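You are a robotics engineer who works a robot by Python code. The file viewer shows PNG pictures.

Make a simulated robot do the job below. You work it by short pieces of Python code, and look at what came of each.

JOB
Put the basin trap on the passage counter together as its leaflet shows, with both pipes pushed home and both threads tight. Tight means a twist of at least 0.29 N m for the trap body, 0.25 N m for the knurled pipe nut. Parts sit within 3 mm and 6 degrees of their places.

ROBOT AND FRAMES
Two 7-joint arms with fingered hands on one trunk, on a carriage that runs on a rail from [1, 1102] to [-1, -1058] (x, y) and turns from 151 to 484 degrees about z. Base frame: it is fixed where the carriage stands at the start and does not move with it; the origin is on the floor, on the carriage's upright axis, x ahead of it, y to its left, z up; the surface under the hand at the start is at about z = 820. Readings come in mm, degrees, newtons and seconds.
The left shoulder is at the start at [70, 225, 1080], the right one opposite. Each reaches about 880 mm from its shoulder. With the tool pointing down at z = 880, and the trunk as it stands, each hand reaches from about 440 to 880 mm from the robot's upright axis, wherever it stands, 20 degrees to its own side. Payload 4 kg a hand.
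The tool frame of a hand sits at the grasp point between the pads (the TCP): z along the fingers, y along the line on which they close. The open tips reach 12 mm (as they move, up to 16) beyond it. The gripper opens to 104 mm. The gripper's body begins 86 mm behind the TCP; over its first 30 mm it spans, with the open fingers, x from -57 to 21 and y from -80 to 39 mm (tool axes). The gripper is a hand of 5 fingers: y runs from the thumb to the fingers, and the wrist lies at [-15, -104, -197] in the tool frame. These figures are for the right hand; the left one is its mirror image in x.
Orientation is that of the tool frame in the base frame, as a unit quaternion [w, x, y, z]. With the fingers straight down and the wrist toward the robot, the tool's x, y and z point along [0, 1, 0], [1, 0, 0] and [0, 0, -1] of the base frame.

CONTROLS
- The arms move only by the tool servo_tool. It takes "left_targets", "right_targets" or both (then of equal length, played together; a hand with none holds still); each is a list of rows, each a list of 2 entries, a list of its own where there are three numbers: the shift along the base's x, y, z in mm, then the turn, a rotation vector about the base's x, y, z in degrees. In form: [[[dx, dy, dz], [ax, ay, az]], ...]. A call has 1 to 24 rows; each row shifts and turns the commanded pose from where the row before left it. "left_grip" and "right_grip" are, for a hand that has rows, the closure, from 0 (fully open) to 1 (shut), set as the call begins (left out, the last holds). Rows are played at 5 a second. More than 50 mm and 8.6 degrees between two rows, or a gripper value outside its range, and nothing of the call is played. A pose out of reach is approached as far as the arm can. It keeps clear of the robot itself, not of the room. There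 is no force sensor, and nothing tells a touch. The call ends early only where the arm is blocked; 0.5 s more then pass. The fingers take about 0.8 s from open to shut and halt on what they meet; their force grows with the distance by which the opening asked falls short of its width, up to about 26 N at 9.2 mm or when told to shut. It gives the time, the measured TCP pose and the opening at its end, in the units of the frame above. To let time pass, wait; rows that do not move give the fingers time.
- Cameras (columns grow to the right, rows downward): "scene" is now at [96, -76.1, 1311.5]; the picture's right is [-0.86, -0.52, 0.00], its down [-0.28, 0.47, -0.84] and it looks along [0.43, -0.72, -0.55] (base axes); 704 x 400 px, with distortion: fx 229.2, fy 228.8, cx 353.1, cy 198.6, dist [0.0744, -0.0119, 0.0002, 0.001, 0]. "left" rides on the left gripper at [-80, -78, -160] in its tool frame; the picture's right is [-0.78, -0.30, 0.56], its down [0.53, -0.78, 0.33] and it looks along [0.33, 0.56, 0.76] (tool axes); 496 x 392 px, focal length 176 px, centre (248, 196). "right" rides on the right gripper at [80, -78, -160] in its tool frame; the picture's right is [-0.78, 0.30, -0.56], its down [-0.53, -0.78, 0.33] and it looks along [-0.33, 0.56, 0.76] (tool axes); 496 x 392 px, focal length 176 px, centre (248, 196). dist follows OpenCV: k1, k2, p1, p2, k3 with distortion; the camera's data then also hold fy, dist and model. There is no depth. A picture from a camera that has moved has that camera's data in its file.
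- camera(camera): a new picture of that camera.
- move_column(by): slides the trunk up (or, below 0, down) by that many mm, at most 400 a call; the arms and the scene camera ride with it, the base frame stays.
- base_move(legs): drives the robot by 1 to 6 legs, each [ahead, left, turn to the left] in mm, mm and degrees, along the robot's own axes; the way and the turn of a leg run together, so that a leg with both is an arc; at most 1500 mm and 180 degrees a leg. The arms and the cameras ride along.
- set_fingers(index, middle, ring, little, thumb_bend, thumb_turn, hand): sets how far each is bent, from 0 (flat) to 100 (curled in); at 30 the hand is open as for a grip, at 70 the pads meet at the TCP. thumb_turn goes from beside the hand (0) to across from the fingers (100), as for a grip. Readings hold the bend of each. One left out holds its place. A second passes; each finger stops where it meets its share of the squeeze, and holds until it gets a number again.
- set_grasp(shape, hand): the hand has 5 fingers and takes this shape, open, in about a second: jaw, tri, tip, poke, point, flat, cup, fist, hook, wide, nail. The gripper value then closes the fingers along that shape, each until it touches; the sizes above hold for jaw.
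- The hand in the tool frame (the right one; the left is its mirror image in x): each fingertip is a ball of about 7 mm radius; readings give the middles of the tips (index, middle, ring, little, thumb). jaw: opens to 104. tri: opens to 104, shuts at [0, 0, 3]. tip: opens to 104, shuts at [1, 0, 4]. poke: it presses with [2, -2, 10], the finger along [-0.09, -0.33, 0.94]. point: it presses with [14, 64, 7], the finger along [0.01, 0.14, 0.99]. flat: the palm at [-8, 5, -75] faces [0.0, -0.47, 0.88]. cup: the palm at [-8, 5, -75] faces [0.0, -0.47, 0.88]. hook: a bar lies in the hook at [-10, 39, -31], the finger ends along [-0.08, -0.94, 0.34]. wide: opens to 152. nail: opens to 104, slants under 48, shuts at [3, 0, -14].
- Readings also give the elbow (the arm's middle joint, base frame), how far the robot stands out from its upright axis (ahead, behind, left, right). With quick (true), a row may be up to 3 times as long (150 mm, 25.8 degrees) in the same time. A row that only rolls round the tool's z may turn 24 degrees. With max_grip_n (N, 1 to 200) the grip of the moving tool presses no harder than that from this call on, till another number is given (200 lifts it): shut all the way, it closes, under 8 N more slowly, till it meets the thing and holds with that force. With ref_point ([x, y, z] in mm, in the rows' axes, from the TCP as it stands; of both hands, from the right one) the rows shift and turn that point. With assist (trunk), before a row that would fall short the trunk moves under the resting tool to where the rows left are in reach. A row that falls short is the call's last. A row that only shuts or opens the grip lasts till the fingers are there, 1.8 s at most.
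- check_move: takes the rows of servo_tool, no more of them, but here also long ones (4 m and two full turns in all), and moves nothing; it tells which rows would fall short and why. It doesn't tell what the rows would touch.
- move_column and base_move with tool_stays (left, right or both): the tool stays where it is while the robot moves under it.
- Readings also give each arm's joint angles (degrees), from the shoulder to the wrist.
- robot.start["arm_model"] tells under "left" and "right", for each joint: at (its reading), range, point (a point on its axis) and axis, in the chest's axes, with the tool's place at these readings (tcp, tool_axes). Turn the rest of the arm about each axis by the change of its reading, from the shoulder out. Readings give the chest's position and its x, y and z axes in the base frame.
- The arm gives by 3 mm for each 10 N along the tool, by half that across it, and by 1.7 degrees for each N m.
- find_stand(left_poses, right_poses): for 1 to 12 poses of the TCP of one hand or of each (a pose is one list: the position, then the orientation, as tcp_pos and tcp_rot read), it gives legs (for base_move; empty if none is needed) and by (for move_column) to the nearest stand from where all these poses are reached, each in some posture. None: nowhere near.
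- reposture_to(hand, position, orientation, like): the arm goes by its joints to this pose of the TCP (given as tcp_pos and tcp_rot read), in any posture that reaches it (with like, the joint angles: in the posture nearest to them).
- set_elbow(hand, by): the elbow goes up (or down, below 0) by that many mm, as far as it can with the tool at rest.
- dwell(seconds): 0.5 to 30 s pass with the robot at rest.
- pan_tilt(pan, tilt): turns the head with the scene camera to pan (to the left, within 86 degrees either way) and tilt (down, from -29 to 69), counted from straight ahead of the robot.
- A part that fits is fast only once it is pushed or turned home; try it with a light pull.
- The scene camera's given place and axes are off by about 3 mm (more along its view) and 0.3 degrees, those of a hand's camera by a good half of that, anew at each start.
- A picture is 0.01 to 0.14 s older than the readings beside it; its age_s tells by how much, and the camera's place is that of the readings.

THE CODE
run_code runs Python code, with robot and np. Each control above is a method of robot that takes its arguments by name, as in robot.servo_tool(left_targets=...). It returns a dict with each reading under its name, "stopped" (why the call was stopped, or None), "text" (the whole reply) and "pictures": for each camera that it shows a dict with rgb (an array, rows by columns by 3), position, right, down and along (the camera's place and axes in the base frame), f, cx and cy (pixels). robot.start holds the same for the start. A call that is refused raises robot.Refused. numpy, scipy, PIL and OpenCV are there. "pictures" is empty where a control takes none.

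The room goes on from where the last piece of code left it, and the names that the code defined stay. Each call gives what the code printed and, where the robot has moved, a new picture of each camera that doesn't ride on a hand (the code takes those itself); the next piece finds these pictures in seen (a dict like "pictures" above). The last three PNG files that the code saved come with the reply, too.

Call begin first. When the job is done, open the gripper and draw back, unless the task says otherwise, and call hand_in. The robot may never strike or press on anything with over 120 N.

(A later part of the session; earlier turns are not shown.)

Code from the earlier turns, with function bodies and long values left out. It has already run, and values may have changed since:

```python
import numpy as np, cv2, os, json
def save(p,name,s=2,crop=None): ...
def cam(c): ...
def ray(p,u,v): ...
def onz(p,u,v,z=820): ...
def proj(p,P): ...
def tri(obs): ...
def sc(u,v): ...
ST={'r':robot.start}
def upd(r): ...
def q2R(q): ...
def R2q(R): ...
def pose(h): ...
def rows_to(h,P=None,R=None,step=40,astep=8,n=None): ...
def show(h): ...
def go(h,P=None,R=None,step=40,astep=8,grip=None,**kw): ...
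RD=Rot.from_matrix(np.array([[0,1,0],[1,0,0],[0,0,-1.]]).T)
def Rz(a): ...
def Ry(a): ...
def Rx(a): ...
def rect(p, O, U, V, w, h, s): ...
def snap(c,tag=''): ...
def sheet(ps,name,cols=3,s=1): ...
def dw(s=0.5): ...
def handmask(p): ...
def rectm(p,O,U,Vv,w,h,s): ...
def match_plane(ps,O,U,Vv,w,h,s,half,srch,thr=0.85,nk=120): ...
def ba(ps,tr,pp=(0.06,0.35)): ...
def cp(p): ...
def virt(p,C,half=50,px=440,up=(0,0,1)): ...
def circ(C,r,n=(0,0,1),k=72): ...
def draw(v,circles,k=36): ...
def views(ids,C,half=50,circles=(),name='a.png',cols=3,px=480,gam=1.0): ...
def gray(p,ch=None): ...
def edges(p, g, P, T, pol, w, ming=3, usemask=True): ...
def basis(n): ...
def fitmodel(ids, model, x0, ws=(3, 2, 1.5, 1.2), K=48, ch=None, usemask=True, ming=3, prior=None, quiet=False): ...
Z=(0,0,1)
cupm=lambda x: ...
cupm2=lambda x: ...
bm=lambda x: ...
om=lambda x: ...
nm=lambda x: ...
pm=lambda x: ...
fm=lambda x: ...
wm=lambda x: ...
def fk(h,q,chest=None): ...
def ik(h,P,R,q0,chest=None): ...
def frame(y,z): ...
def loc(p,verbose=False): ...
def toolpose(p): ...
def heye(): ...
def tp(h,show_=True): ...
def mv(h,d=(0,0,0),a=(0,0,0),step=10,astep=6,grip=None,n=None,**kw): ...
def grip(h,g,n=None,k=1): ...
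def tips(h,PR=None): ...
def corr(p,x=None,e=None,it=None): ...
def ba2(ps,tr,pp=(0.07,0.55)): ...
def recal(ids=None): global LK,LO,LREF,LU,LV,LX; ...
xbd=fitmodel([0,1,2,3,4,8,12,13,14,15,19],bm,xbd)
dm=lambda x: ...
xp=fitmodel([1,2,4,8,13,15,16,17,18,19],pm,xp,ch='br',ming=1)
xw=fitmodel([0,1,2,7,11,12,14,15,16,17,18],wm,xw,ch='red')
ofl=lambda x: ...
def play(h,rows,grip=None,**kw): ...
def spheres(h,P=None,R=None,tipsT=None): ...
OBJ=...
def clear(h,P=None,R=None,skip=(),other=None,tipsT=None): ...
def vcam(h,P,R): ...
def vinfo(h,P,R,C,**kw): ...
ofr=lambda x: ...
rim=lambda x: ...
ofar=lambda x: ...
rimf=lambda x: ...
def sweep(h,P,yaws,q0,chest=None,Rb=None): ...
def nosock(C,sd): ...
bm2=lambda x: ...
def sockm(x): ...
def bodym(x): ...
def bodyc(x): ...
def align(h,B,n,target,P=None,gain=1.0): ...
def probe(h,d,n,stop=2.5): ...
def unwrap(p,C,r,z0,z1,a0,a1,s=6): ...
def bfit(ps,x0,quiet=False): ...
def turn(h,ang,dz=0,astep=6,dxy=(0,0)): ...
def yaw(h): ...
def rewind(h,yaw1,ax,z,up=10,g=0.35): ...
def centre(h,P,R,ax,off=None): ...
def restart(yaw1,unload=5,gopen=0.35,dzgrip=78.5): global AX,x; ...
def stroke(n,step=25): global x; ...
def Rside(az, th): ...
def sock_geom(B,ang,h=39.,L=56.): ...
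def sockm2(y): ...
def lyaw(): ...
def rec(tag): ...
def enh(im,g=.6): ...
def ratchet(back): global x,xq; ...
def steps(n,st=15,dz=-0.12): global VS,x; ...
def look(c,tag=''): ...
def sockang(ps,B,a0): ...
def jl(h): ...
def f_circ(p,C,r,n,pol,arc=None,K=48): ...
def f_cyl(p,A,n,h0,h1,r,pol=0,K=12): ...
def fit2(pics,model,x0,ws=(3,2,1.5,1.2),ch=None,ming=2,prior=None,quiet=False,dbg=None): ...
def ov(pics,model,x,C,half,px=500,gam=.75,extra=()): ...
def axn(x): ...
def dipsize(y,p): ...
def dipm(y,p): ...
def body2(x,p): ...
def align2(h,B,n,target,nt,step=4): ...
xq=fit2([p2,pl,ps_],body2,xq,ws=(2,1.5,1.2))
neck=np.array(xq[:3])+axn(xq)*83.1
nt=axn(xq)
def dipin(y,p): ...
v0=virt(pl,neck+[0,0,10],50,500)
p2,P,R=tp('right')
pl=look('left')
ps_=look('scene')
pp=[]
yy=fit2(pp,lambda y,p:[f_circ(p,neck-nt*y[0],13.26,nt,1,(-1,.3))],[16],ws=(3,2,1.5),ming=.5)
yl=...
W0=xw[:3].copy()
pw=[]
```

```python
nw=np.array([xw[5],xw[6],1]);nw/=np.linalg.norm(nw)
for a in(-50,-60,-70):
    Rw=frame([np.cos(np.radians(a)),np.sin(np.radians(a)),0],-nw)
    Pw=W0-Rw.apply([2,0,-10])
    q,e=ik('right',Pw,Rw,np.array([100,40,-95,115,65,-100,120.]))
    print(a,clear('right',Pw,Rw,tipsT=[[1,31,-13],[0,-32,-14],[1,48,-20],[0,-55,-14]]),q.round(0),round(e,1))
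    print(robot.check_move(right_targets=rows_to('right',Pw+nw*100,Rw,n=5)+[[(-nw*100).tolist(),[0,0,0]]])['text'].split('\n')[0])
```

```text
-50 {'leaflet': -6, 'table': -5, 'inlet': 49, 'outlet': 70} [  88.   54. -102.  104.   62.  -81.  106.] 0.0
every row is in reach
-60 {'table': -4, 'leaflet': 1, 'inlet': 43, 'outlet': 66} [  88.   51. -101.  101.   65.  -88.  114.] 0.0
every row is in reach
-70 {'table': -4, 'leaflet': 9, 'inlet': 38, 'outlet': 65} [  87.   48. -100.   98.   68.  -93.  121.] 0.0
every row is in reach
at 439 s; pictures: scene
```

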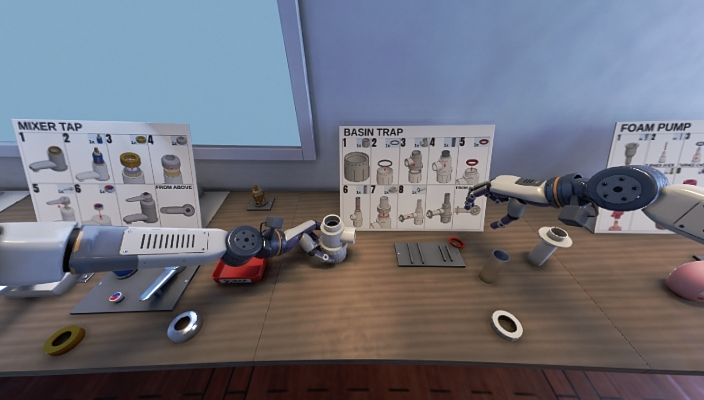

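```python
go('right',[520,-570,975],Rz(0)*RD)
r=upd(robot.set_grasp(shape='nail',hand='right'))
grip('right',0.55,k=4,n=5)
Rw=frame([np.cos(np.radians(-75)),np.sin(np.radians(-75)),0],-nw)
Pw=W0-Rw.apply([1,0,-10])
go('right',Pw+[-10,0,130],Rw)
go('right',Pw+[0,0,70],Rw,step=20);p1,P,R=tp('right')
go('right',Pw+nw*25,Rw,step=12);p2,P,R=tp('right');ps_=look('scene');pl=look('left')
print(ST['r']['right_fingertips'],ST['r']['right_grip_width'],ST['r']['right_elbow'])
def wash(y,p):
    n=axn(y);C=np.array(y[:3]);return [f_circ(p,C,y[5],n,-1,(-1,.4)),f_circ(p,C,y[6],n,1,(0.1,1))]
yw=fit2([p1,p2,pw[0],pw[1],0,7,11,16,17,18],wash,[*W0,0.14,-0.2,21.3,15.5],ch='red',ws=(2,1.5,1.2))
sheet(ov([p1,p2,ps_,pl,329,69],wash,yw,W0+[0,0,8],55,extra=[tips('right',(P,R))]),'a.png',3)
```

```text
right t 440.3 pos [ 520.8 -568.9  975.6] x [0.003, 1.0, -0.001] y [1.0, -0.003, -0.001] z [-0.001, -0.001, -1.0] w 52.6 J [102.8, 69.4, -95.5, 121.4, 67.2, -71.1, 56.3]
right w 47.3 [60.0, 93.0, 95.0, 96.0, 39.0, 100.0] [[1.1, 30.8, -14.5], [-9.1, -4.2, -46.9], [-24.5, -7.2, -54.4], [-35.1, -8.1, -61.6], [1.5, -31.6, -12.9]]
right t 446.2 pos [ 539.1 -573.1  950.7] x [0.964, 0.254, -0.081] y [0.231, -0.948, -0.22] z [-0.132, 0.194, -0.972] w 47.3 J [103.4, 47.5, -100.9, 99.2, 81.0, -105.3, 122.6]
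right t 447.5 pos [ 548.1 -573.5  890.5] x [0.961, 0.264, -0.086] y [0.24, -0.946, -0.217] z [-0.139, 0.188, -0.972] w 47.3 J [96.8, 46.5, -103.0, 97.1, 76.1, -99.1, 123.2]
 cam-tool [ 548.47 -573.93  890.73] read [ 548.1 -573.5  890.5] drot [-0.03  0.01  0.08]
right t 448.7 pos [ 552.5 -577.7  843.3] x [0.963, 0.258, -0.083] y [0.234, -0.945, -0.227] z [-0.137, 0.199, -0.97] w 47.3 J [91.7, 46.2, -103.9, 95.1, 72.9, -94.6, 123.9]
 cam-tool [ 551.89 -578.73  843.91] read [ 552.5 -577.7  843.3] drot [-0.01  0.02 -0.03]
[[1.1, 30.8, -14.5], [-9.1, -4.2, -46.9], [-24.5, -7.2, -54.4], [-35.1, -8.1, -61.6], [1.5, -31.6, -12.9]] 47.3 [320.3, -744.3, 1129.6]
fit [551.547, -575.196, 830.667, 0.172, -0.206, 21.232, 15.912] n 507 med 0.077 inl 0.98
at 449 s; pictures: scene, a.png
```

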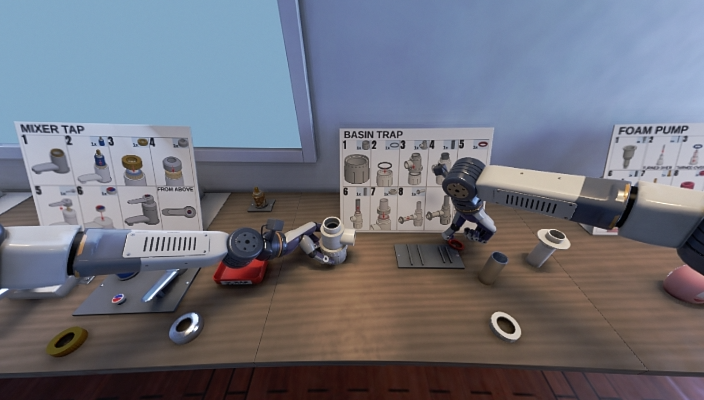

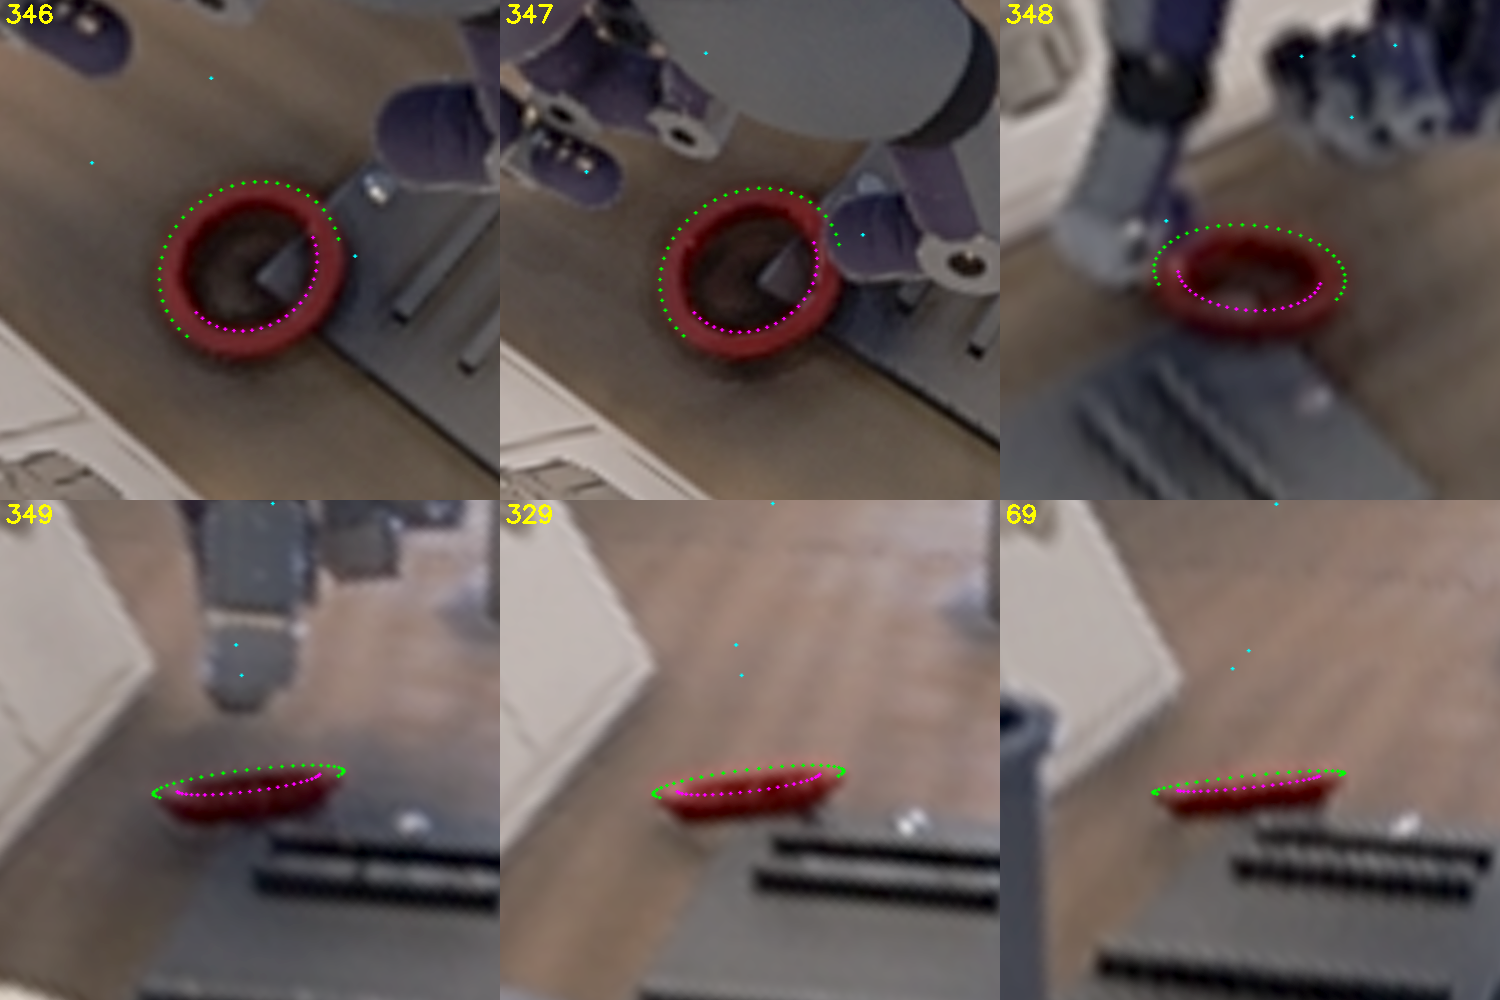

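```python
Pm=(P+pose('right')[0])/2
tgt=np.array(yw[:3])-R.apply([1.2,-0.4,-10.8])
mv('right',tgt+nw*6-Pm,step=6)
p2,P,R=tp('right');Pm=(P+pose('right')[0])/2
mv('right',tgt-Pm,step=3)
p2,P,R=tp('right');ps_=look('scene');pl=look('left')
y2=fit2([p2],lambda y,p:wash([y[0],y[1],*yw[2:]],p),yw[:2],ch='red',ws=(2,1.5,1.2))
print('washer in tool',R.inv().apply(np.array([*y2,yw[2]])-P),R.inv().apply(np.array(yw[:3])-pose('right')[0]),ST['r']['right_fingertips'])
sheet(ov([p2,ps_,pl],wash,yw,W0+[0,0,4],45,extra=[tips('right',(P,R))]),'a.png',3)
```

```text
right t 450.0 pos [ 550.  -574.3  826.9] x [0.963, 0.258, -0.083] y [0.234, -0.945, -0.227] z [-0.137, 0.199, -0.97] w 47.3 J [89.9, 45.6, -104.2, 94.9, 71.7, -93.3, 125.0]
 cam-tool [ 550.17 -574.85  826.41] read [ 550.  -574.3  826.9] drot [ 0.03 -0.13 -0.16]
right t 450.9 pos [ 548.6 -573.6  821.8] x [0.963, 0.256, -0.082] y [0.232, -0.946, -0.224] z [-0.135, 0.197, -0.971] w 47.1 J [89.2, 45.5, -104.3, 94.9, 71.2, -92.9, 125.5]
 cam-tool [ 548.98 -574.26  820.72] read [ 548.6 -573.6  821.8] drot [ 0.04  0.1  -0.02]
fit [551.816, -574.733] n 50 med 0.084 inl 0.96
washer in tool [  1.78  -1.14 -10.14] [ 1.69  0.19 -9.33] [[1.1, 30.8, -14.5], [-9.1, -4.2, -46.9], [-24.5, -7.2, -54.4], [-35.1, -8.1, -61.6], [1.5, -31.6, -12.9]]
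at 451 s; pictures: scene, a.png
```

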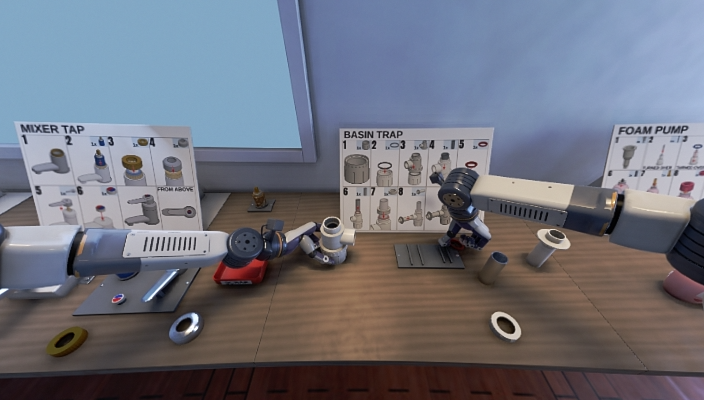

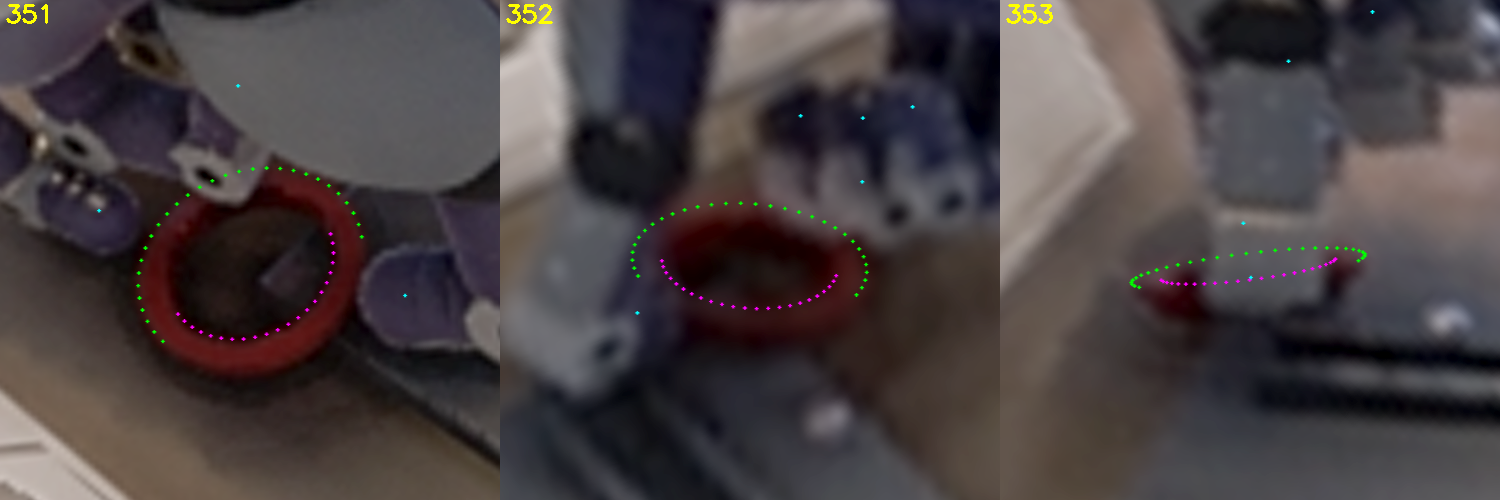

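```python
mv('right',R.apply([0.5,0,1.0]))
grip('right',1.0,5)
mv('right',nw*12+[-2,0,0],step=4)
p2,P,R=tp('right');ps_=look('scene');pl=look('left');print(ST['r']['right_fingertips'],ST['r']['right_grip_width'])
def wash2(y,p):
    n=axn(y);C=np.array(y[:3]);return [f_circ(p,C,21.2,n,-1,(-1,.4)),f_circ(p,C,15.9,n,1,(0.1,1))]
y2=fit2([p2,ps_,pl],wash2,[*(P+R.apply([1.2,-1.5,-10.5])),*yw[3:5]],ch='red',ws=(3,2,1.5,1.2))
print('washer in tool',R.inv().apply(y2[:3]-P),R.inv().apply(axn(y2)))
sheet(ov([p2,ps_,pl],wash2,y2,y2[:3],45,gam=.6,extra=[tips('right',(P,R))]),'a.png',3)
```

```text
right t 451.2 pos [ 548.6 -573.6  821.6] x [0.963, 0.258, -0.082] y [0.235, -0.946, -0.223] z [-0.135, 0.195, -0.971] w 47.1 J [89.2, 45.5, -104.3, 94.9, 71.2, -92.9, 125.5]
right w 36.9 [67.0, 96.0, 98.0, 99.0, 45.0, 100.0] [[1.5, 24.6, -14.0], [-9.6, -3.4, -52.6], [-25.0, -7.1, -60.2], [-35.4, -6.9, -65.8], [1.4, -27.1, -15.3]]
right t 453.3 pos [ 548.9 -575.5  830.9] x [0.963, 0.258, -0.082] y [0.235, -0.946, -0.223] z [-0.135, 0.195, -0.971] w 35.5 J [90.2, 45.9, -104.5, 95.2, 71.8, -93.2, 125.1]
 cam-tool [ 548.76 -576.24  830.94] read [ 548.9 -575.5  830.9] drot [ 0.23  0.13 -0.06]
[[1.5, 24.6, -14.0], [-9.2, -3.6, -55.5], [-24.8, -6.6, -62.4], [-37.2, -6.9, -66.7], [2.2, -25.4, -15.6]] 35.5
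fit [552.03, -575.822, 841.603, 0.099, -0.288] n 113 med 0.158 inl 0.82
washer in tool [  2.37  -2.05 -10.71] [-0.06  0.07 -1.  ]
at 453 s; pictures: scene, a.png
```

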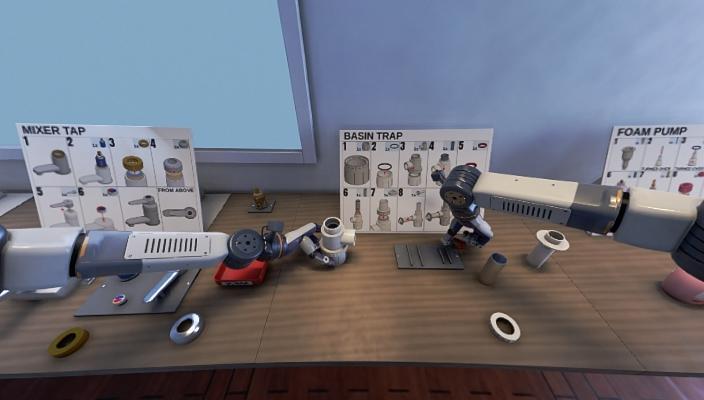

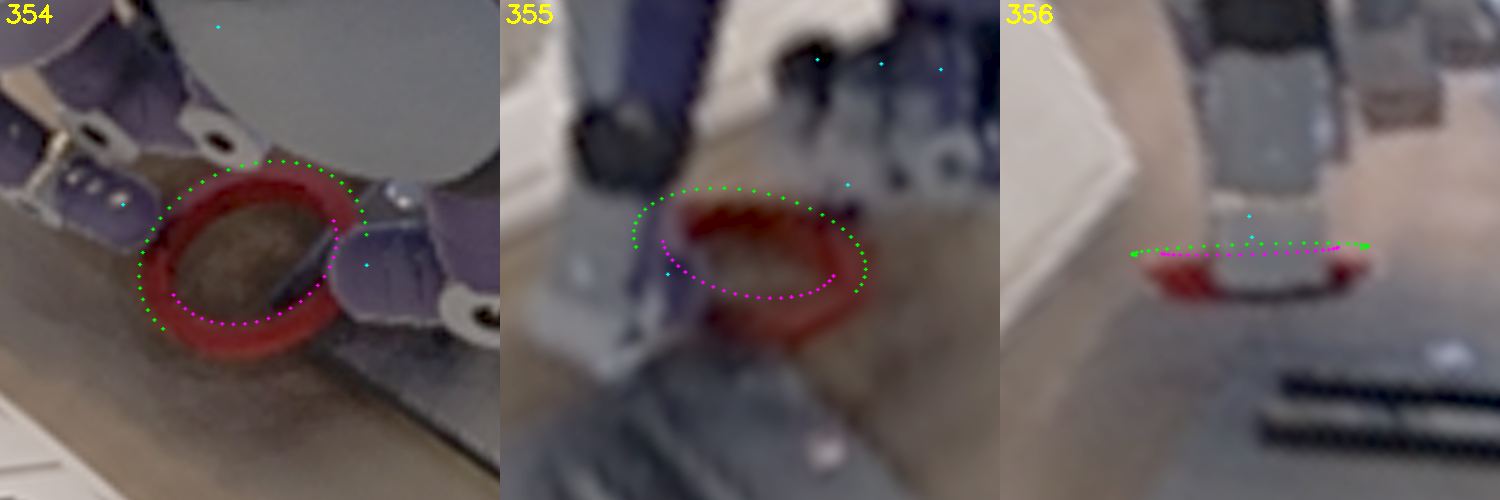

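```python
ims=[p2['rgb'][160:260,200:300]];il=[virt(pl,y2[:3],35,400)['rgb']]
for k in range(3):
    r=dw(2);print(r['right_grip_width'],r['right_fingertips'][0],r['right_fingertips'][4]);ims.append(look('right')['rgb'][160:260,200:300]);il.append(virt(look('left'),y2[:3],35,400)['rgb'])
sheet([cv2.resize((255*(i/255.)**.6).astype(np.uint8),(400,400),interpolation=cv2.INTER_CUBIC) for i in ims]+il,'a.png',4)
```

```text
35.5 [1.5, 24.6, -14.0] [2.2, -25.4, -15.6]
35.5 [1.5, 24.6, -14.0] [2.2, -25.4, -15.6]
35.5 [1.5, 24.6, -14.0] [2.2, -25.4, -15.6]
at 459 s; pictures: scene, a.png
```

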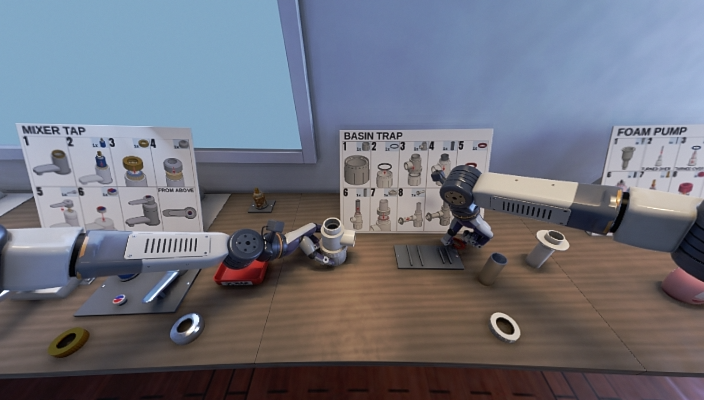

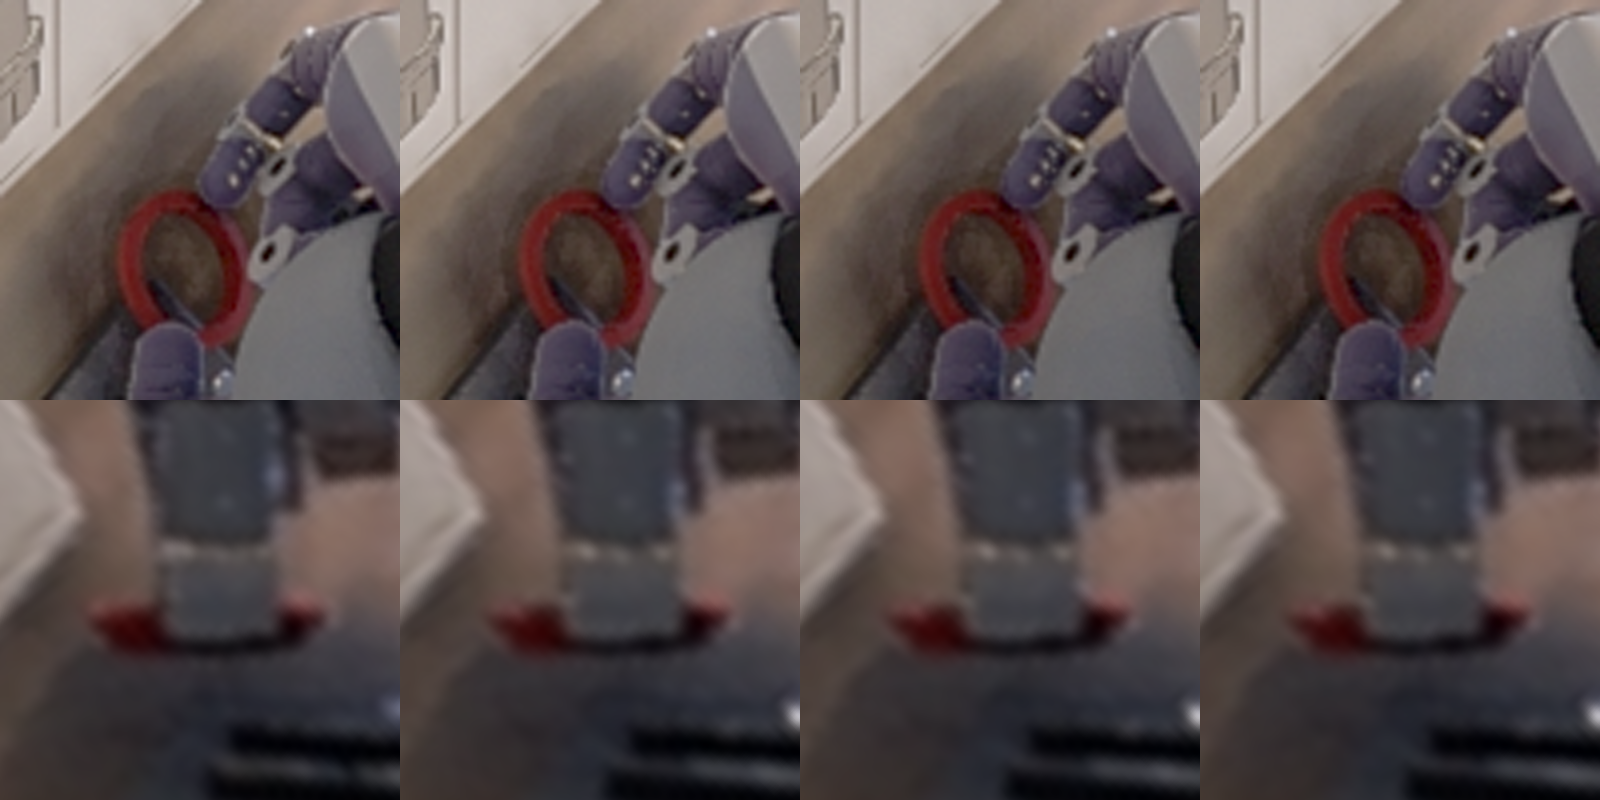

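```python
mv('right',[-20,10,40],step=12)
go('right',[510,-450,885],Rz(-25)*RD,step=18,astep=5);print(ST['r']['right_grip_width'])
Rw2=Rz(35)*RD
go('right',[515,-360,950],Rw2,step=18,astep=6);print(ST['r']['right_grip_width'])
Pt=np.array([*neck[:2],neck[2]+16-8.5])-Rw2.apply([2.3,-1.5,0])*[1,1,0];print(clear('right',Pt,Rw2))
go('right',[515,-300,962],Rw2,step=18)
go('right',Pt,Rw2,step=14)
p2,P,R=tp('right');ps_=look('scene');pl=look('left');print(ST['r']['right_fingertips'],ST['r']['right_grip_width'])
def wash3(y,p):
    n=axn(y);C=np.array(y[:3]);return [f_circ(p,C,21.2,n,-1,(-1,0.0)),f_circ(p,C-n*6,18.2,n,-1,(0.4,1))] if p['cam']=='left' else [f_circ(p,C,21.2,n,-1,(-1,.4)),f_circ(p,C,15.9,n,1,(0.1,1))]
y2=fit2([p2,ps_,pl],wash3,[*(P+R.apply([2.3,-1.5,-8.5])),0,0],ch='red',ws=(4,3,2,1.5,1.2))
print('washer in tool',R.inv().apply(y2[:3]-P),R.inv().apply(axn(y2)))
xq=fit2([p2,pl,ps_],body2,xq,ws=(2,1.5,1.2));neck=np.array(xq[:3])+axn(xq)*83.1;print(neck)
sheet(ov([p2,pl,ps_],lambda y,p:wash3(y,p)+body2(xq,p)[:2],y2,neck+[0,0,8],42,gam=.7),'a.png',3)
```

```text
right t 460.5 pos [ 527.5 -565.6  871. ] x [0.964, 0.254, -0.08] y [0.231, -0.946, -0.226] z [-0.133, 0.199, -0.971] w 35.2 J [93.4, 47.9, -102.1, 101.6, 74.4, -98.7, 127.6]
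right t 463.1 pos [ 509.6 -451.1  885.1] x [0.425, 0.905, 0.001] y [0.905, -0.425, 0.006] z [0.006, -0.001, -1.0] w 35.2 J [96.4, 41.5, -107.0, 122.1, 51.5, -88.3, 110.2]
35.2
right t 465.8 pos [ 516.9 -358.6  951.1] x [-0.577, 0.817, 0.003] y [0.817, 0.577, 0.005] z [0.003, 0.005, -1.0] w 35.1 J [103.6, 43.0, -102.3, 117.0, 70.9, -54.7, 47.3]
35.1
{'trap': 14, 'hand': 51, 'leaflet': 75, 'table': 140}
right t 467.2 pos [ 514.3 -301.2  960.5] x [-0.575, 0.818, 0.001] y [0.818, 0.575, -0.007] z [-0.006, -0.003, -1.0] w 35.1 J [103.5, 33.0, -99.9, 113.4, 70.6, -58.6, 53.5]
right t 468.7 pos [ 522.9 -237.3  953.9] x [-0.57, 0.822, -0.005] y [0.822, 0.57, -0.002] z [0.002, -0.005, -1.0] w 35.1 J [102.5, 21.7, -99.8, 106.3, 68.4, -59.6, 58.8]
 cam-tool [ 522.66 -235.38  954.47] read [ 522.9 -237.3  953.9] drot [-0.07  0.01  0.04]
[[2.2, 24.1, -14.0], [-8.6, -1.7, -56.3], [-24.2, -5.1, -64.3], [-36.5, -6.7, -69.6], [1.3, -26.0, -15.1]] 35.1
fit [521.286, -234.835, 962.403, 0.06, -0.018] n 110 med 0.219 inl 0.65
washer in tool [ 1.18 -0.84 -7.93] [-0.05  0.04 -1.  ]
fit [518.527, -234.688, 862.873, 0.018, 0.0] n 290 med 0.235 inl 0.67
[ 520.05 -234.66  945.96]
at 469 s; pictures: scene, a.png
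```

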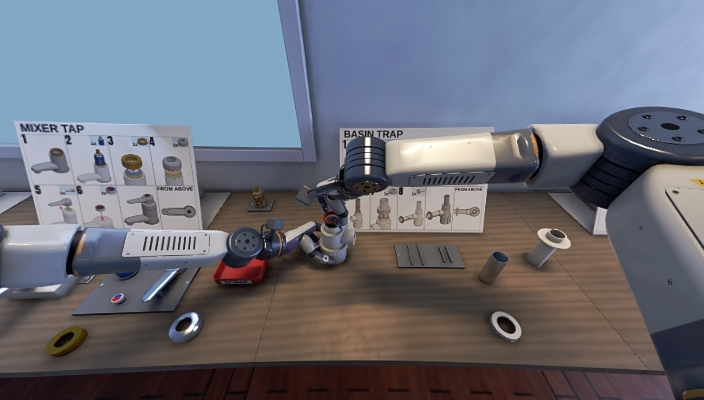

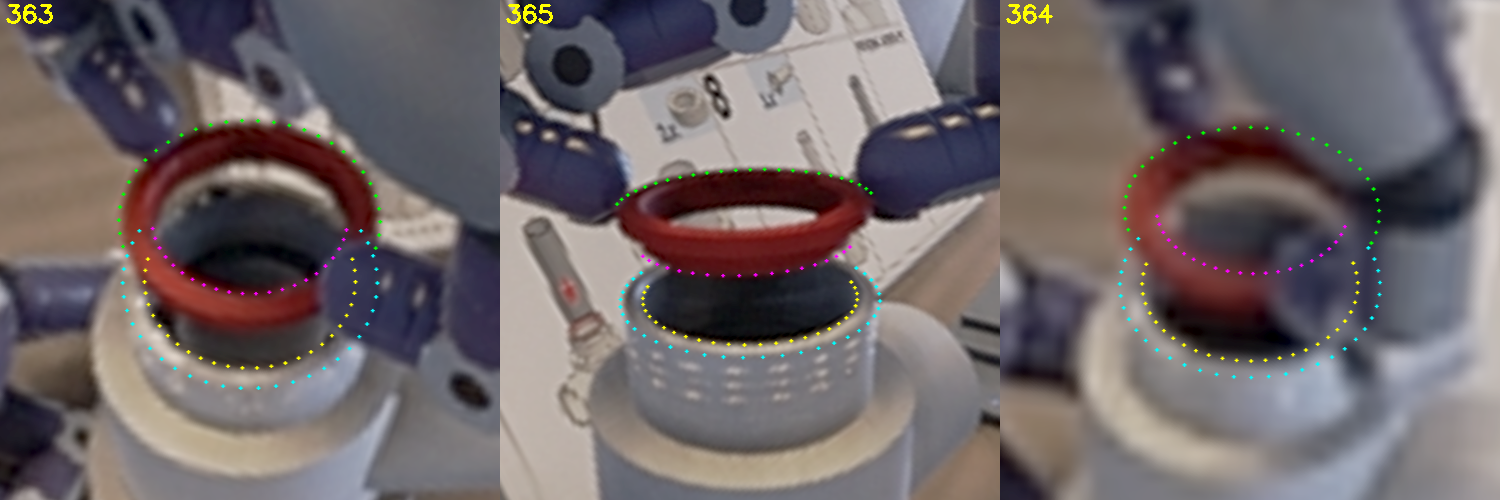

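```python
nt=axn(xq)
align2('right',y2[:3],axn(y2),neck+nt*8,nt,step=3)
p2,P,R=tp('right');ps_=look('scene');pl=look('left')
y2=fit2([p2,ps_,pl],wash3,[*(neck+nt*8),xq[3],xq[4]],ch='red',ws=(2,1.5,1.2))
xq=fit2([p2,pl,ps_],body2,xq,ws=(2,1.5,1.2));neck=np.array(xq[:3])+axn(xq)*83.1;print(neck)
sheet(ov([p2,pl],lambda y,p:wash3(y,p)+body2(xq,p)[:2],y2,neck+[0,0,3],35,px=700,gam=.7),'a.png',2)
```

```text
right t 469.7 pos [ 522.7 -234.8  946.1] x [-0.571, 0.819, -0.045] y [0.819, 0.573, 0.021] z [0.043, -0.025, -0.999] w 35.1 J [102.1, 21.1, -100.9, 107.6, 64.1, -60.1, 61.1]
 cam-tool [ 522.14 -234.63  945.95] read [ 522.7 -234.8  946.1] drot [0.   0.   0.09]
fit [519.941, -233.942, 954.563, 0.03, -0.015] n 106 med 0.253 inl 0.62
fit [518.746, -234.632, 863.379, 0.012, 0.002] n 265 med 0.276 inl 0.61
[ 519.73 -234.46  946.47]
at 470 s; pictures: scene, a.png
```

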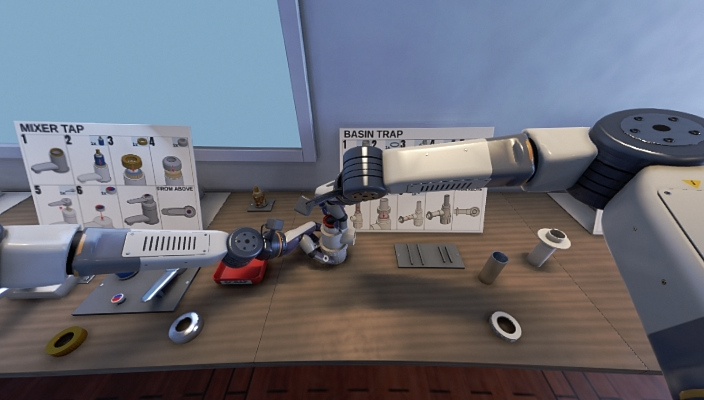

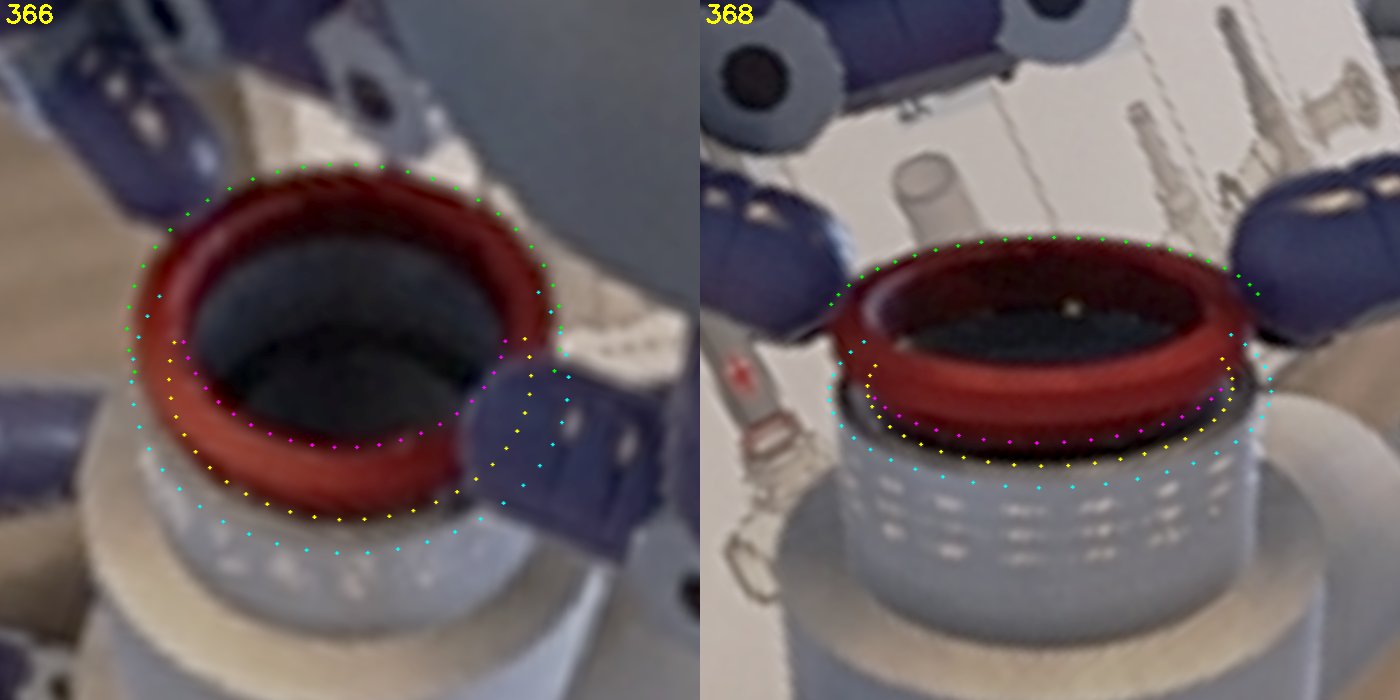

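```python
mv('right',[-0.2,-0.4,-2])
probe('right',[0,0,-1.3],3,2.5)
pl=look('left');v0=virt(pl,neck+[0,0,3],35,500)
grip('right',0.53,k=4)
mv('right',[0,0,30],step=8)
dw();p2,P,R=tp('right');ps_=look('scene');pl=look('left')
y2=fit2([p2,ps_,pl],wash2,[*(neck+nt*3),xq[3],xq[4]],ch='red',ws=(2,1.5,1.2));print(y2[:3]-neck)
sheet([v0]+[virt(k,neck+[0,0,3],35,500) for k in(pl,p2,ps_)],'a.png',2)
```

```text
right t 470.2 pos [ 521.9 -235.4  943.7] x [-0.571, 0.819, -0.045] y [0.819, 0.573, 0.021] z [0.043, -0.025, -0.999] w 35.1 J [101.9, 21.1, -101.0, 107.7, 63.8, -60.1, 61.2]
1 [ 521.  -235.9  943.5] lag 1.1 z [0.043, -0.025, -0.999] w 35.7 [2.3, 24.7, -14.3] [2.2, -26.4, -15.3]
2 [ 522.4 -235.7  941.9] lag 0.8 z [0.043, -0.025, -0.999] w 35.7 [2.3, 24.7, -14.3] [2.3, -24.8, -16.0]
3 [ 521.1 -235.8  941.3] lag 1.5 z [0.043, -0.025, -0.999] w 35.7 [2.3, 24.7, -14.3] [2.3, -24.8, -16.0]
right w 49.0 [59.0, 93.0, 95.0, 96.0, 38.0, 100.0] [[1.5, 31.4, -13.4], [-9.3, -3.2, -47.0], [-24.9, -6.9, -56.2], [-36.0, -8.4, -61.7], [1.6, -31.9, -13.0]]
right t 474.4 pos [ 521.5 -235.8  969.7] x [-0.57, 0.82, -0.044] y [0.82, 0.571, 0.023] z [0.044, -0.023, -0.999] w 49.0 J [104.9, 21.3, -99.6, 107.4, 68.0, -61.1, 59.5]
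 cam-tool [ 521.75 -234.97  970.59] read [ 521.5 -235.9  970. ] drot [-0.12  0.04  0.13]
fit [519.872, -233.273, 949.66, 0.029, 0.007] n 136 med 0.317 inl 0.58
[0.14 1.19 3.19]
at 475 s; pictures: scene, a.png
```

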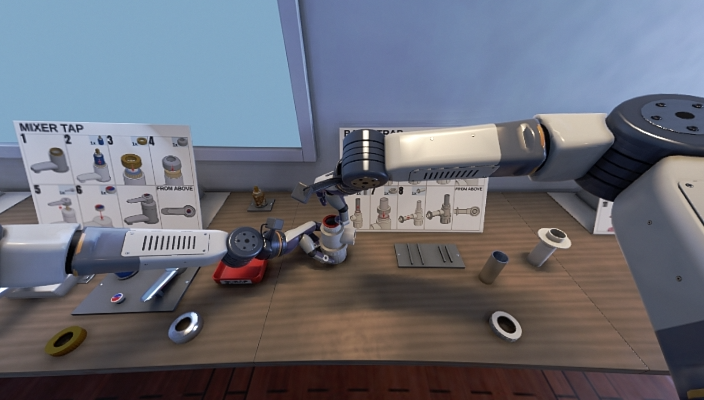

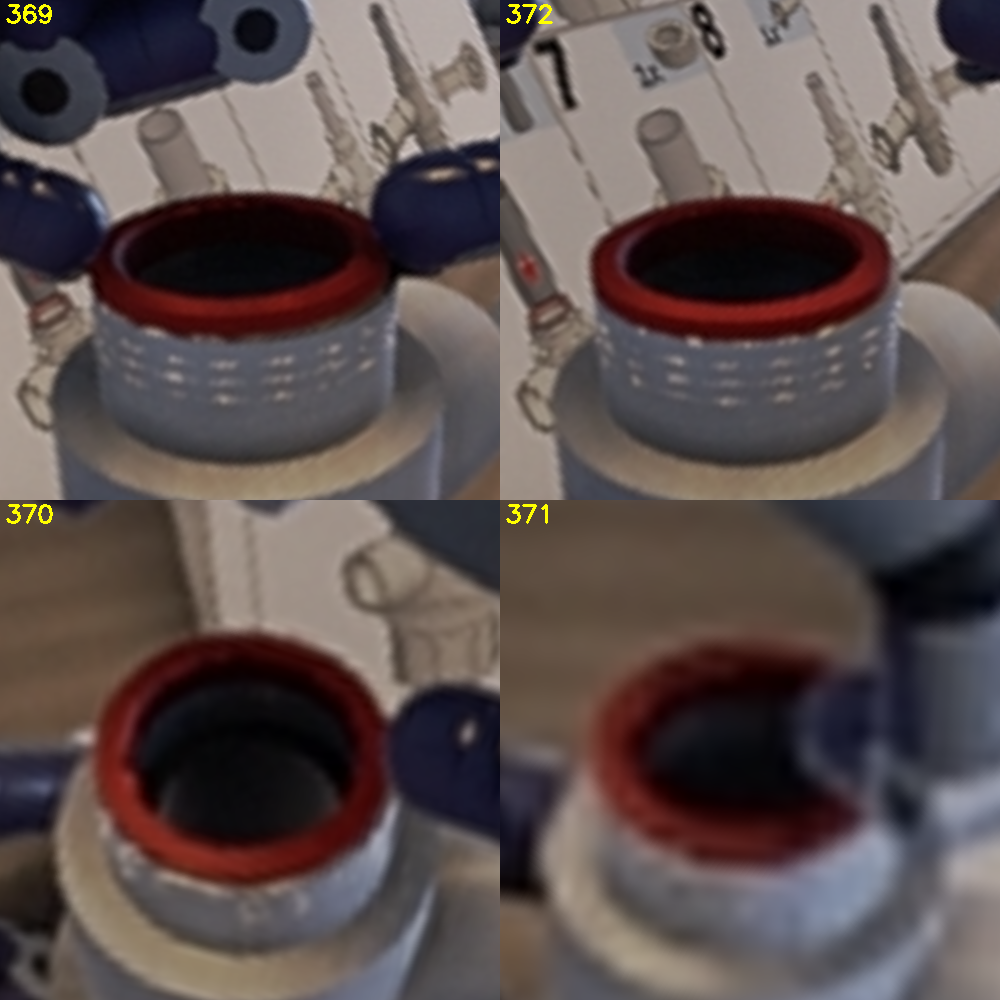

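```python
go('right',[500,-380,1000],Rz(45)*RD)
r=upd(robot.set_grasp(shape='tri',hand='right'))
Ri=Rz(60)*RD;Pi=np.array([xp[0],xp[1],909.2-17+3.5])-Ri.apply([0,-1.3,0])*[1,1,0]
print(clear('right',Pi,Ri,skip=('inlet',)))
print(robot.check_move(right_targets=rows_to('right',Pi+[0,0,80],Ri,n=4)+[[[0,0,-80],[0,0,0]]])['text'].split('\n')[0])
go('right',Pi+[0,0,80],Ri,grip=0.48);p1,P,R=tp('right')
go('right',Pi+[0,0,32],Ri,step=12)
p2,P,R=tp('right');pl=look('left');ps_=look('scene');print(ST['r']['right_elbow'])
def pipesize(y,p):
    B=np.array([y[0],y[1],820.]);n=np.array([0,0,1.])
    return [f_circ(p,B+n*y[2],y[3],n,1),f_circ(p,B+n*y[2],y[4],n,0,(-1,.1)),f_cyl(p,B,n,15,70,y[4])]
yp=fit2([p1,p2,1,4,18,26,29,61],pipesize,[*xp[:2],89.3,14,16.1],ws=(2,1.5,1.2),ming=1)
print(R.inv().apply(np.array([*yp[:2],P[2]])-P))
sheet(ov([p2,61,ps_],pipesize,yp,[*xp[:2],880],65,extra=[tips('right',(P,R))]),'a.png',3)
```

```text
right t 476.2 pos [ 499.6 -380.5 1002.5] x [-0.707, 0.707, 0.0] y [0.707, 0.707, 0.006] z [0.004, 0.005, -1.0] w 49.0 J [107.8, 49.0, -97.7, 117.7, 86.4, -55.7, 28.0]
{'table': 63, 'outlet': 80, 'nut': 87, 'leaflet': 114}
every row is in reach
right t 479.9 pos [ 451.  -611.5  972.9] x [-0.87, 0.493, 0.005] y [0.493, 0.87, -0.003] z [-0.006, -0.0, -1.0] w 53.4 J [100.6, 83.6, -93.4, 112.8, 114.0, -65.0, -34.5]
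 cam-tool [ 451.93 -610.25  973.53] read [ 451.  -611.5  972.9] drot [ 0.07 -0.16 -0.16]
right t 481.4 pos [ 453.4 -611.3  928.5] x [-0.864, 0.504, -0.006] y [0.504, 0.864, 0.002] z [0.006, -0.002, -1.0] w 53.7 J [95.4, 84.3, -95.7, 113.6, 111.4, -58.0, -36.7]
 cam-tool [ 452.81 -610.32  928.56] read [ 453.4 -611.3  928.5] drot [0.1  0.14 0.02]
[122.4, -848.4, 1126.4]
fit [451.026, -612.179, 89.306, 13.805, 15.671] n 659 med 0.191 inl 0.75
[ 0.61 -2.5  -0.01]
at 481 s; pictures: scene, a.png
```

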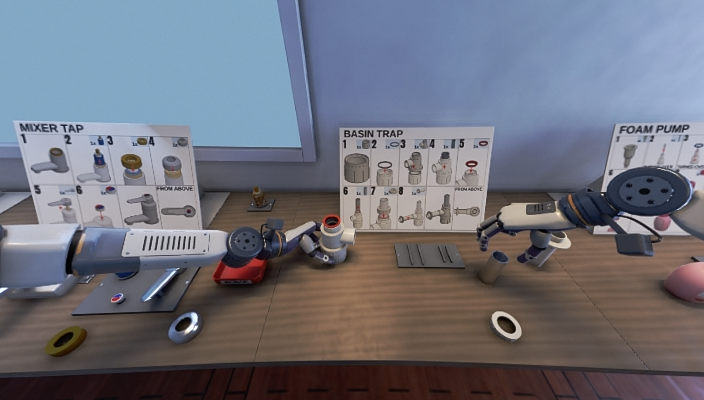

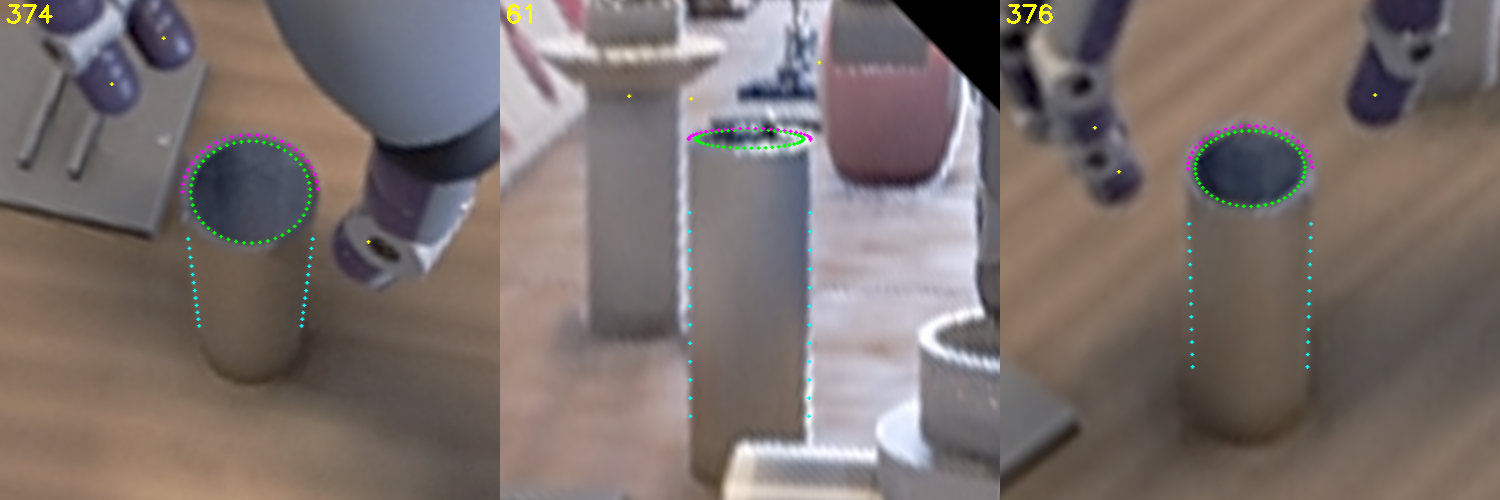

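```python
Pm=(P+pose('right')[0])/2
d=centre('right',Pm,R,yp[:2],np.array([0,-1.3,0]));d[2]=892.7-Pm[2];mv('right',d,step=8)
grip('right',0.60,k=2);grip('right',1.0,12);dw(0.7)
mv('right',[0,0,20],step=7);print(ST['r']['right_fingertips'],ST['r']['right_grip_width'])
OBJ.pop('inlet')
go('right',[480,-420,950],Ri,step=25)
go('right',[500,-330,1032],Ri,step=20)
Pt=np.array([*neck[:2],949+9+72.7])-Ri.apply([0,-1.5,0])*[1,1,0]
go('right',Pt,Ri,step=18)
p2,P,R=tp('right');pl=look('left');ps_=look('scene');print(ST['r']['right_fingertips'],ST['r']['right_grip_width'])
def pipem(y,p):
    B=np.array(y[:3]);n=axn(y);h0=max(3,955-B[2])
    return [f_circ(p,B+n*89.3,13.8,n,1),f_circ(p,B+n*89.3,15.9,n,0,(-1,.1)),f_cyl(p,B,n,h0,58,15.8)]+([f_circ(p,B,15.8,n,0,(.3,1))] if B[2]>950 else [])
yq=fit2([p2,pl,ps_],pipem,[*(P+R.apply([0,-2,72.7])),0,0],ws=(5,4,3,2,1.5))
def body3(x,p):
    n=axn(x);B=np.array(x[:3])
    return [f_cyl(p,B,n,69,80,21.7,K=6),f_circ(p,B+n*65.4,29.17,n,-1,(0,1)),f_circ(p,B+n*16.7,36.26,n,-1,(0,1)),f_cyl(p,B,n,25,60,29.17)]
xq=fit2([p2,pl,ps_],body3,xq,ws=(2,1.5,1.2));neck=np.array(xq[:3])+axn(xq)*83.1;print(neck)
sheet(ov([p2,pl,ps_],lambda y,p:pipem(y,p)+body3(xq,p),yq,neck+[0,0,30],75),'a.png',3)
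```

```text
right t 482.8 pos [ 450.9 -611.   892.4] x [-0.864, 0.504, -0.004] y [0.504, 0.864, 0.001] z [0.004, -0.001, -1.0] w 53.7 J [91.2, 84.1, -97.6, 113.5, 109.8, -52.9, -38.9]
right w 41.9 [54.0, 54.0, 95.0, 96.0, 53.0, 100.0] [[8.9, 28.4, 3.7], [-8.7, 27.9, 3.7], [-24.9, -6.9, -56.2], [-36.0, -8.4, -61.7], [0.2, -27.6, 2.5]]
right w 26.9 [62.0, 62.0, 96.0, 97.0, 58.0, 100.0] [[9.2, 18.0, 4.5], [-8.9, 18.8, 5.0], [-24.8, -6.7, -56.3], [-36.1, -8.6, -62.8], [0.4, -23.4, 3.4]]
right t 487.1 pos [ 450.1 -611.2  912.8] x [-0.863, 0.506, -0.003] y [0.506, 0.863, 0.003] z [0.004, 0.001, -1.0] w 24.1 J [92.7, 84.4, -95.6, 113.8, 110.5, -55.9, -37.6]
[[9.5, 18.1, 3.8], [-8.9, 18.8, 5.0], [-24.8, -4.8, -65.8], [-37.2, -4.5, -71.3], [-0.1, -21.6, 3.2]] 24.1
right t 489.3 pos [ 480.1 -419.1  950.8] x [-0.868, 0.497, 0.0] y [0.497, 0.868, 0.0] z [0.0, 0.0, -1.0] w 23.5 J [100.5, 57.0, -98.7, 118.7, 94.3, -50.4, 1.0]
right t 491.0 pos [ 499.9 -329.8 1031.5] x [-0.868, 0.496, -0.002] y [0.496, 0.868, -0.001] z [0.001, -0.002, -1.0] w 23.5 J [108.4, 40.7, -94.8, 109.9, 99.3, -55.7, 10.3]
right t 492.8 pos [ 520.5 -234.1 1030.3] x [-0.865, 0.502, -0.001] y [0.502, 0.865, -0.002] z [-0.001, -0.002, -1.0] w 23.5 J [107.8, 24.2, -94.8, 98.9, 96.0, -54.5, 17.4]
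 cam-tool [ 519.86 -233.17 1031.27] read [ 520.5 -234.1 1030.3] drot [ 0.02 -0.    0.01]
[[8.6, 18.5, 3.9], [-8.9, 18.8, 5.0], [-24.8, -4.8, -65.8], [-37.2, -4.5, -71.3], [-0.1, -21.6, 3.2]] 23.5
Traceback (most recent call last):
  File "code90", line 15, in <module>
    yq=fit2([p2,pl,ps_],pipem,[*(P+R.apply([0,-2,72.7])),0,0],ws=(5,4,3,2,1.5))
  File "code73", line 26, in fit2
    sol=least_squares(f,x,loss='cauchy',f_scale=0.25,diff_step=None,x_scale='jac');x=sol.x
  File "code73", line 23, in f
    r=[((proj(ps[pi],M[pi][fi][0][k])-e)*nn).sum(1)*wt for pi,fi,k,e,nn,wt in obs]
                     ~~~~~^^^^
IndexError: list index out of range
at 493 s; pictures: scene
```

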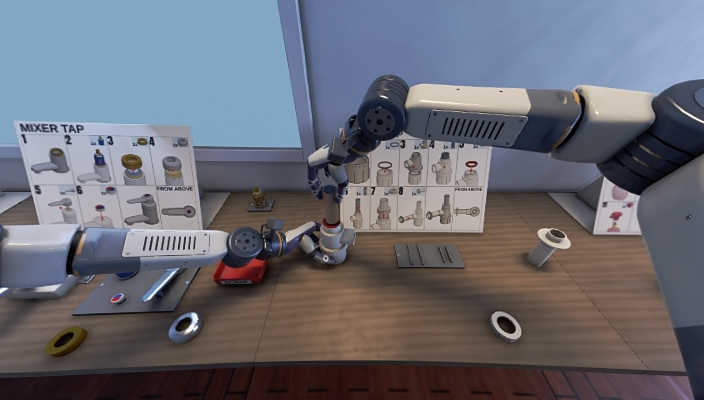

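```python
def pipem(y,p,h0=3,foot=True):
    B=np.array(y[:3]);n=axn(y)
    return [f_circ(p,B+n*89.3,13.8,n,1),f_circ(p,B+n*89.3,15.9,n,0,(-1,.1)),f_cyl(p,B,n,h0,58,15.8)]+([f_circ(p,B,15.8,n,0,(.3,1))] if foot else [])
yq=fit2([p2,pl,ps_],pipem,[*(P+R.apply([0,-2,72.7])),0,0],ws=(5,4,3,2,1.5),prior=[3,3,2,.05,.05])
def body3(x,p):
    n=axn(x);B=np.array(x[:3])
    return [f_cyl(p,B,n,69,80,21.7,K=6),f_circ(p,B+n*65.4,29.17,n,-1,(0,1)),f_circ(p,B+n*16.7,36.26,n,-1,(0,1)),f_cyl(p,B,n,25,60,29.17)]
xq=fit2([p2,pl,ps_],body3,xq,ws=(2,1.5,1.2));neck=np.array(xq[:3])+axn(xq)*83.1;print(neck)
sheet(ov([p2,pl,ps_],lambda y,p:pipem(y,p)+body3(xq,p),yq,neck+[0,0,30],75),'a.png',3)
```

```text
fit [519.789, -235.361, 957.248, -0.001, 0.022] n 227 med 0.229 inl 0.58
fit [518.326, -234.185, 863.442, 0.018, 0.006] n 185 med 0.171 inl 0.8
[ 519.83 -233.69  946.53]
at 493 s; pictures: a.png
```

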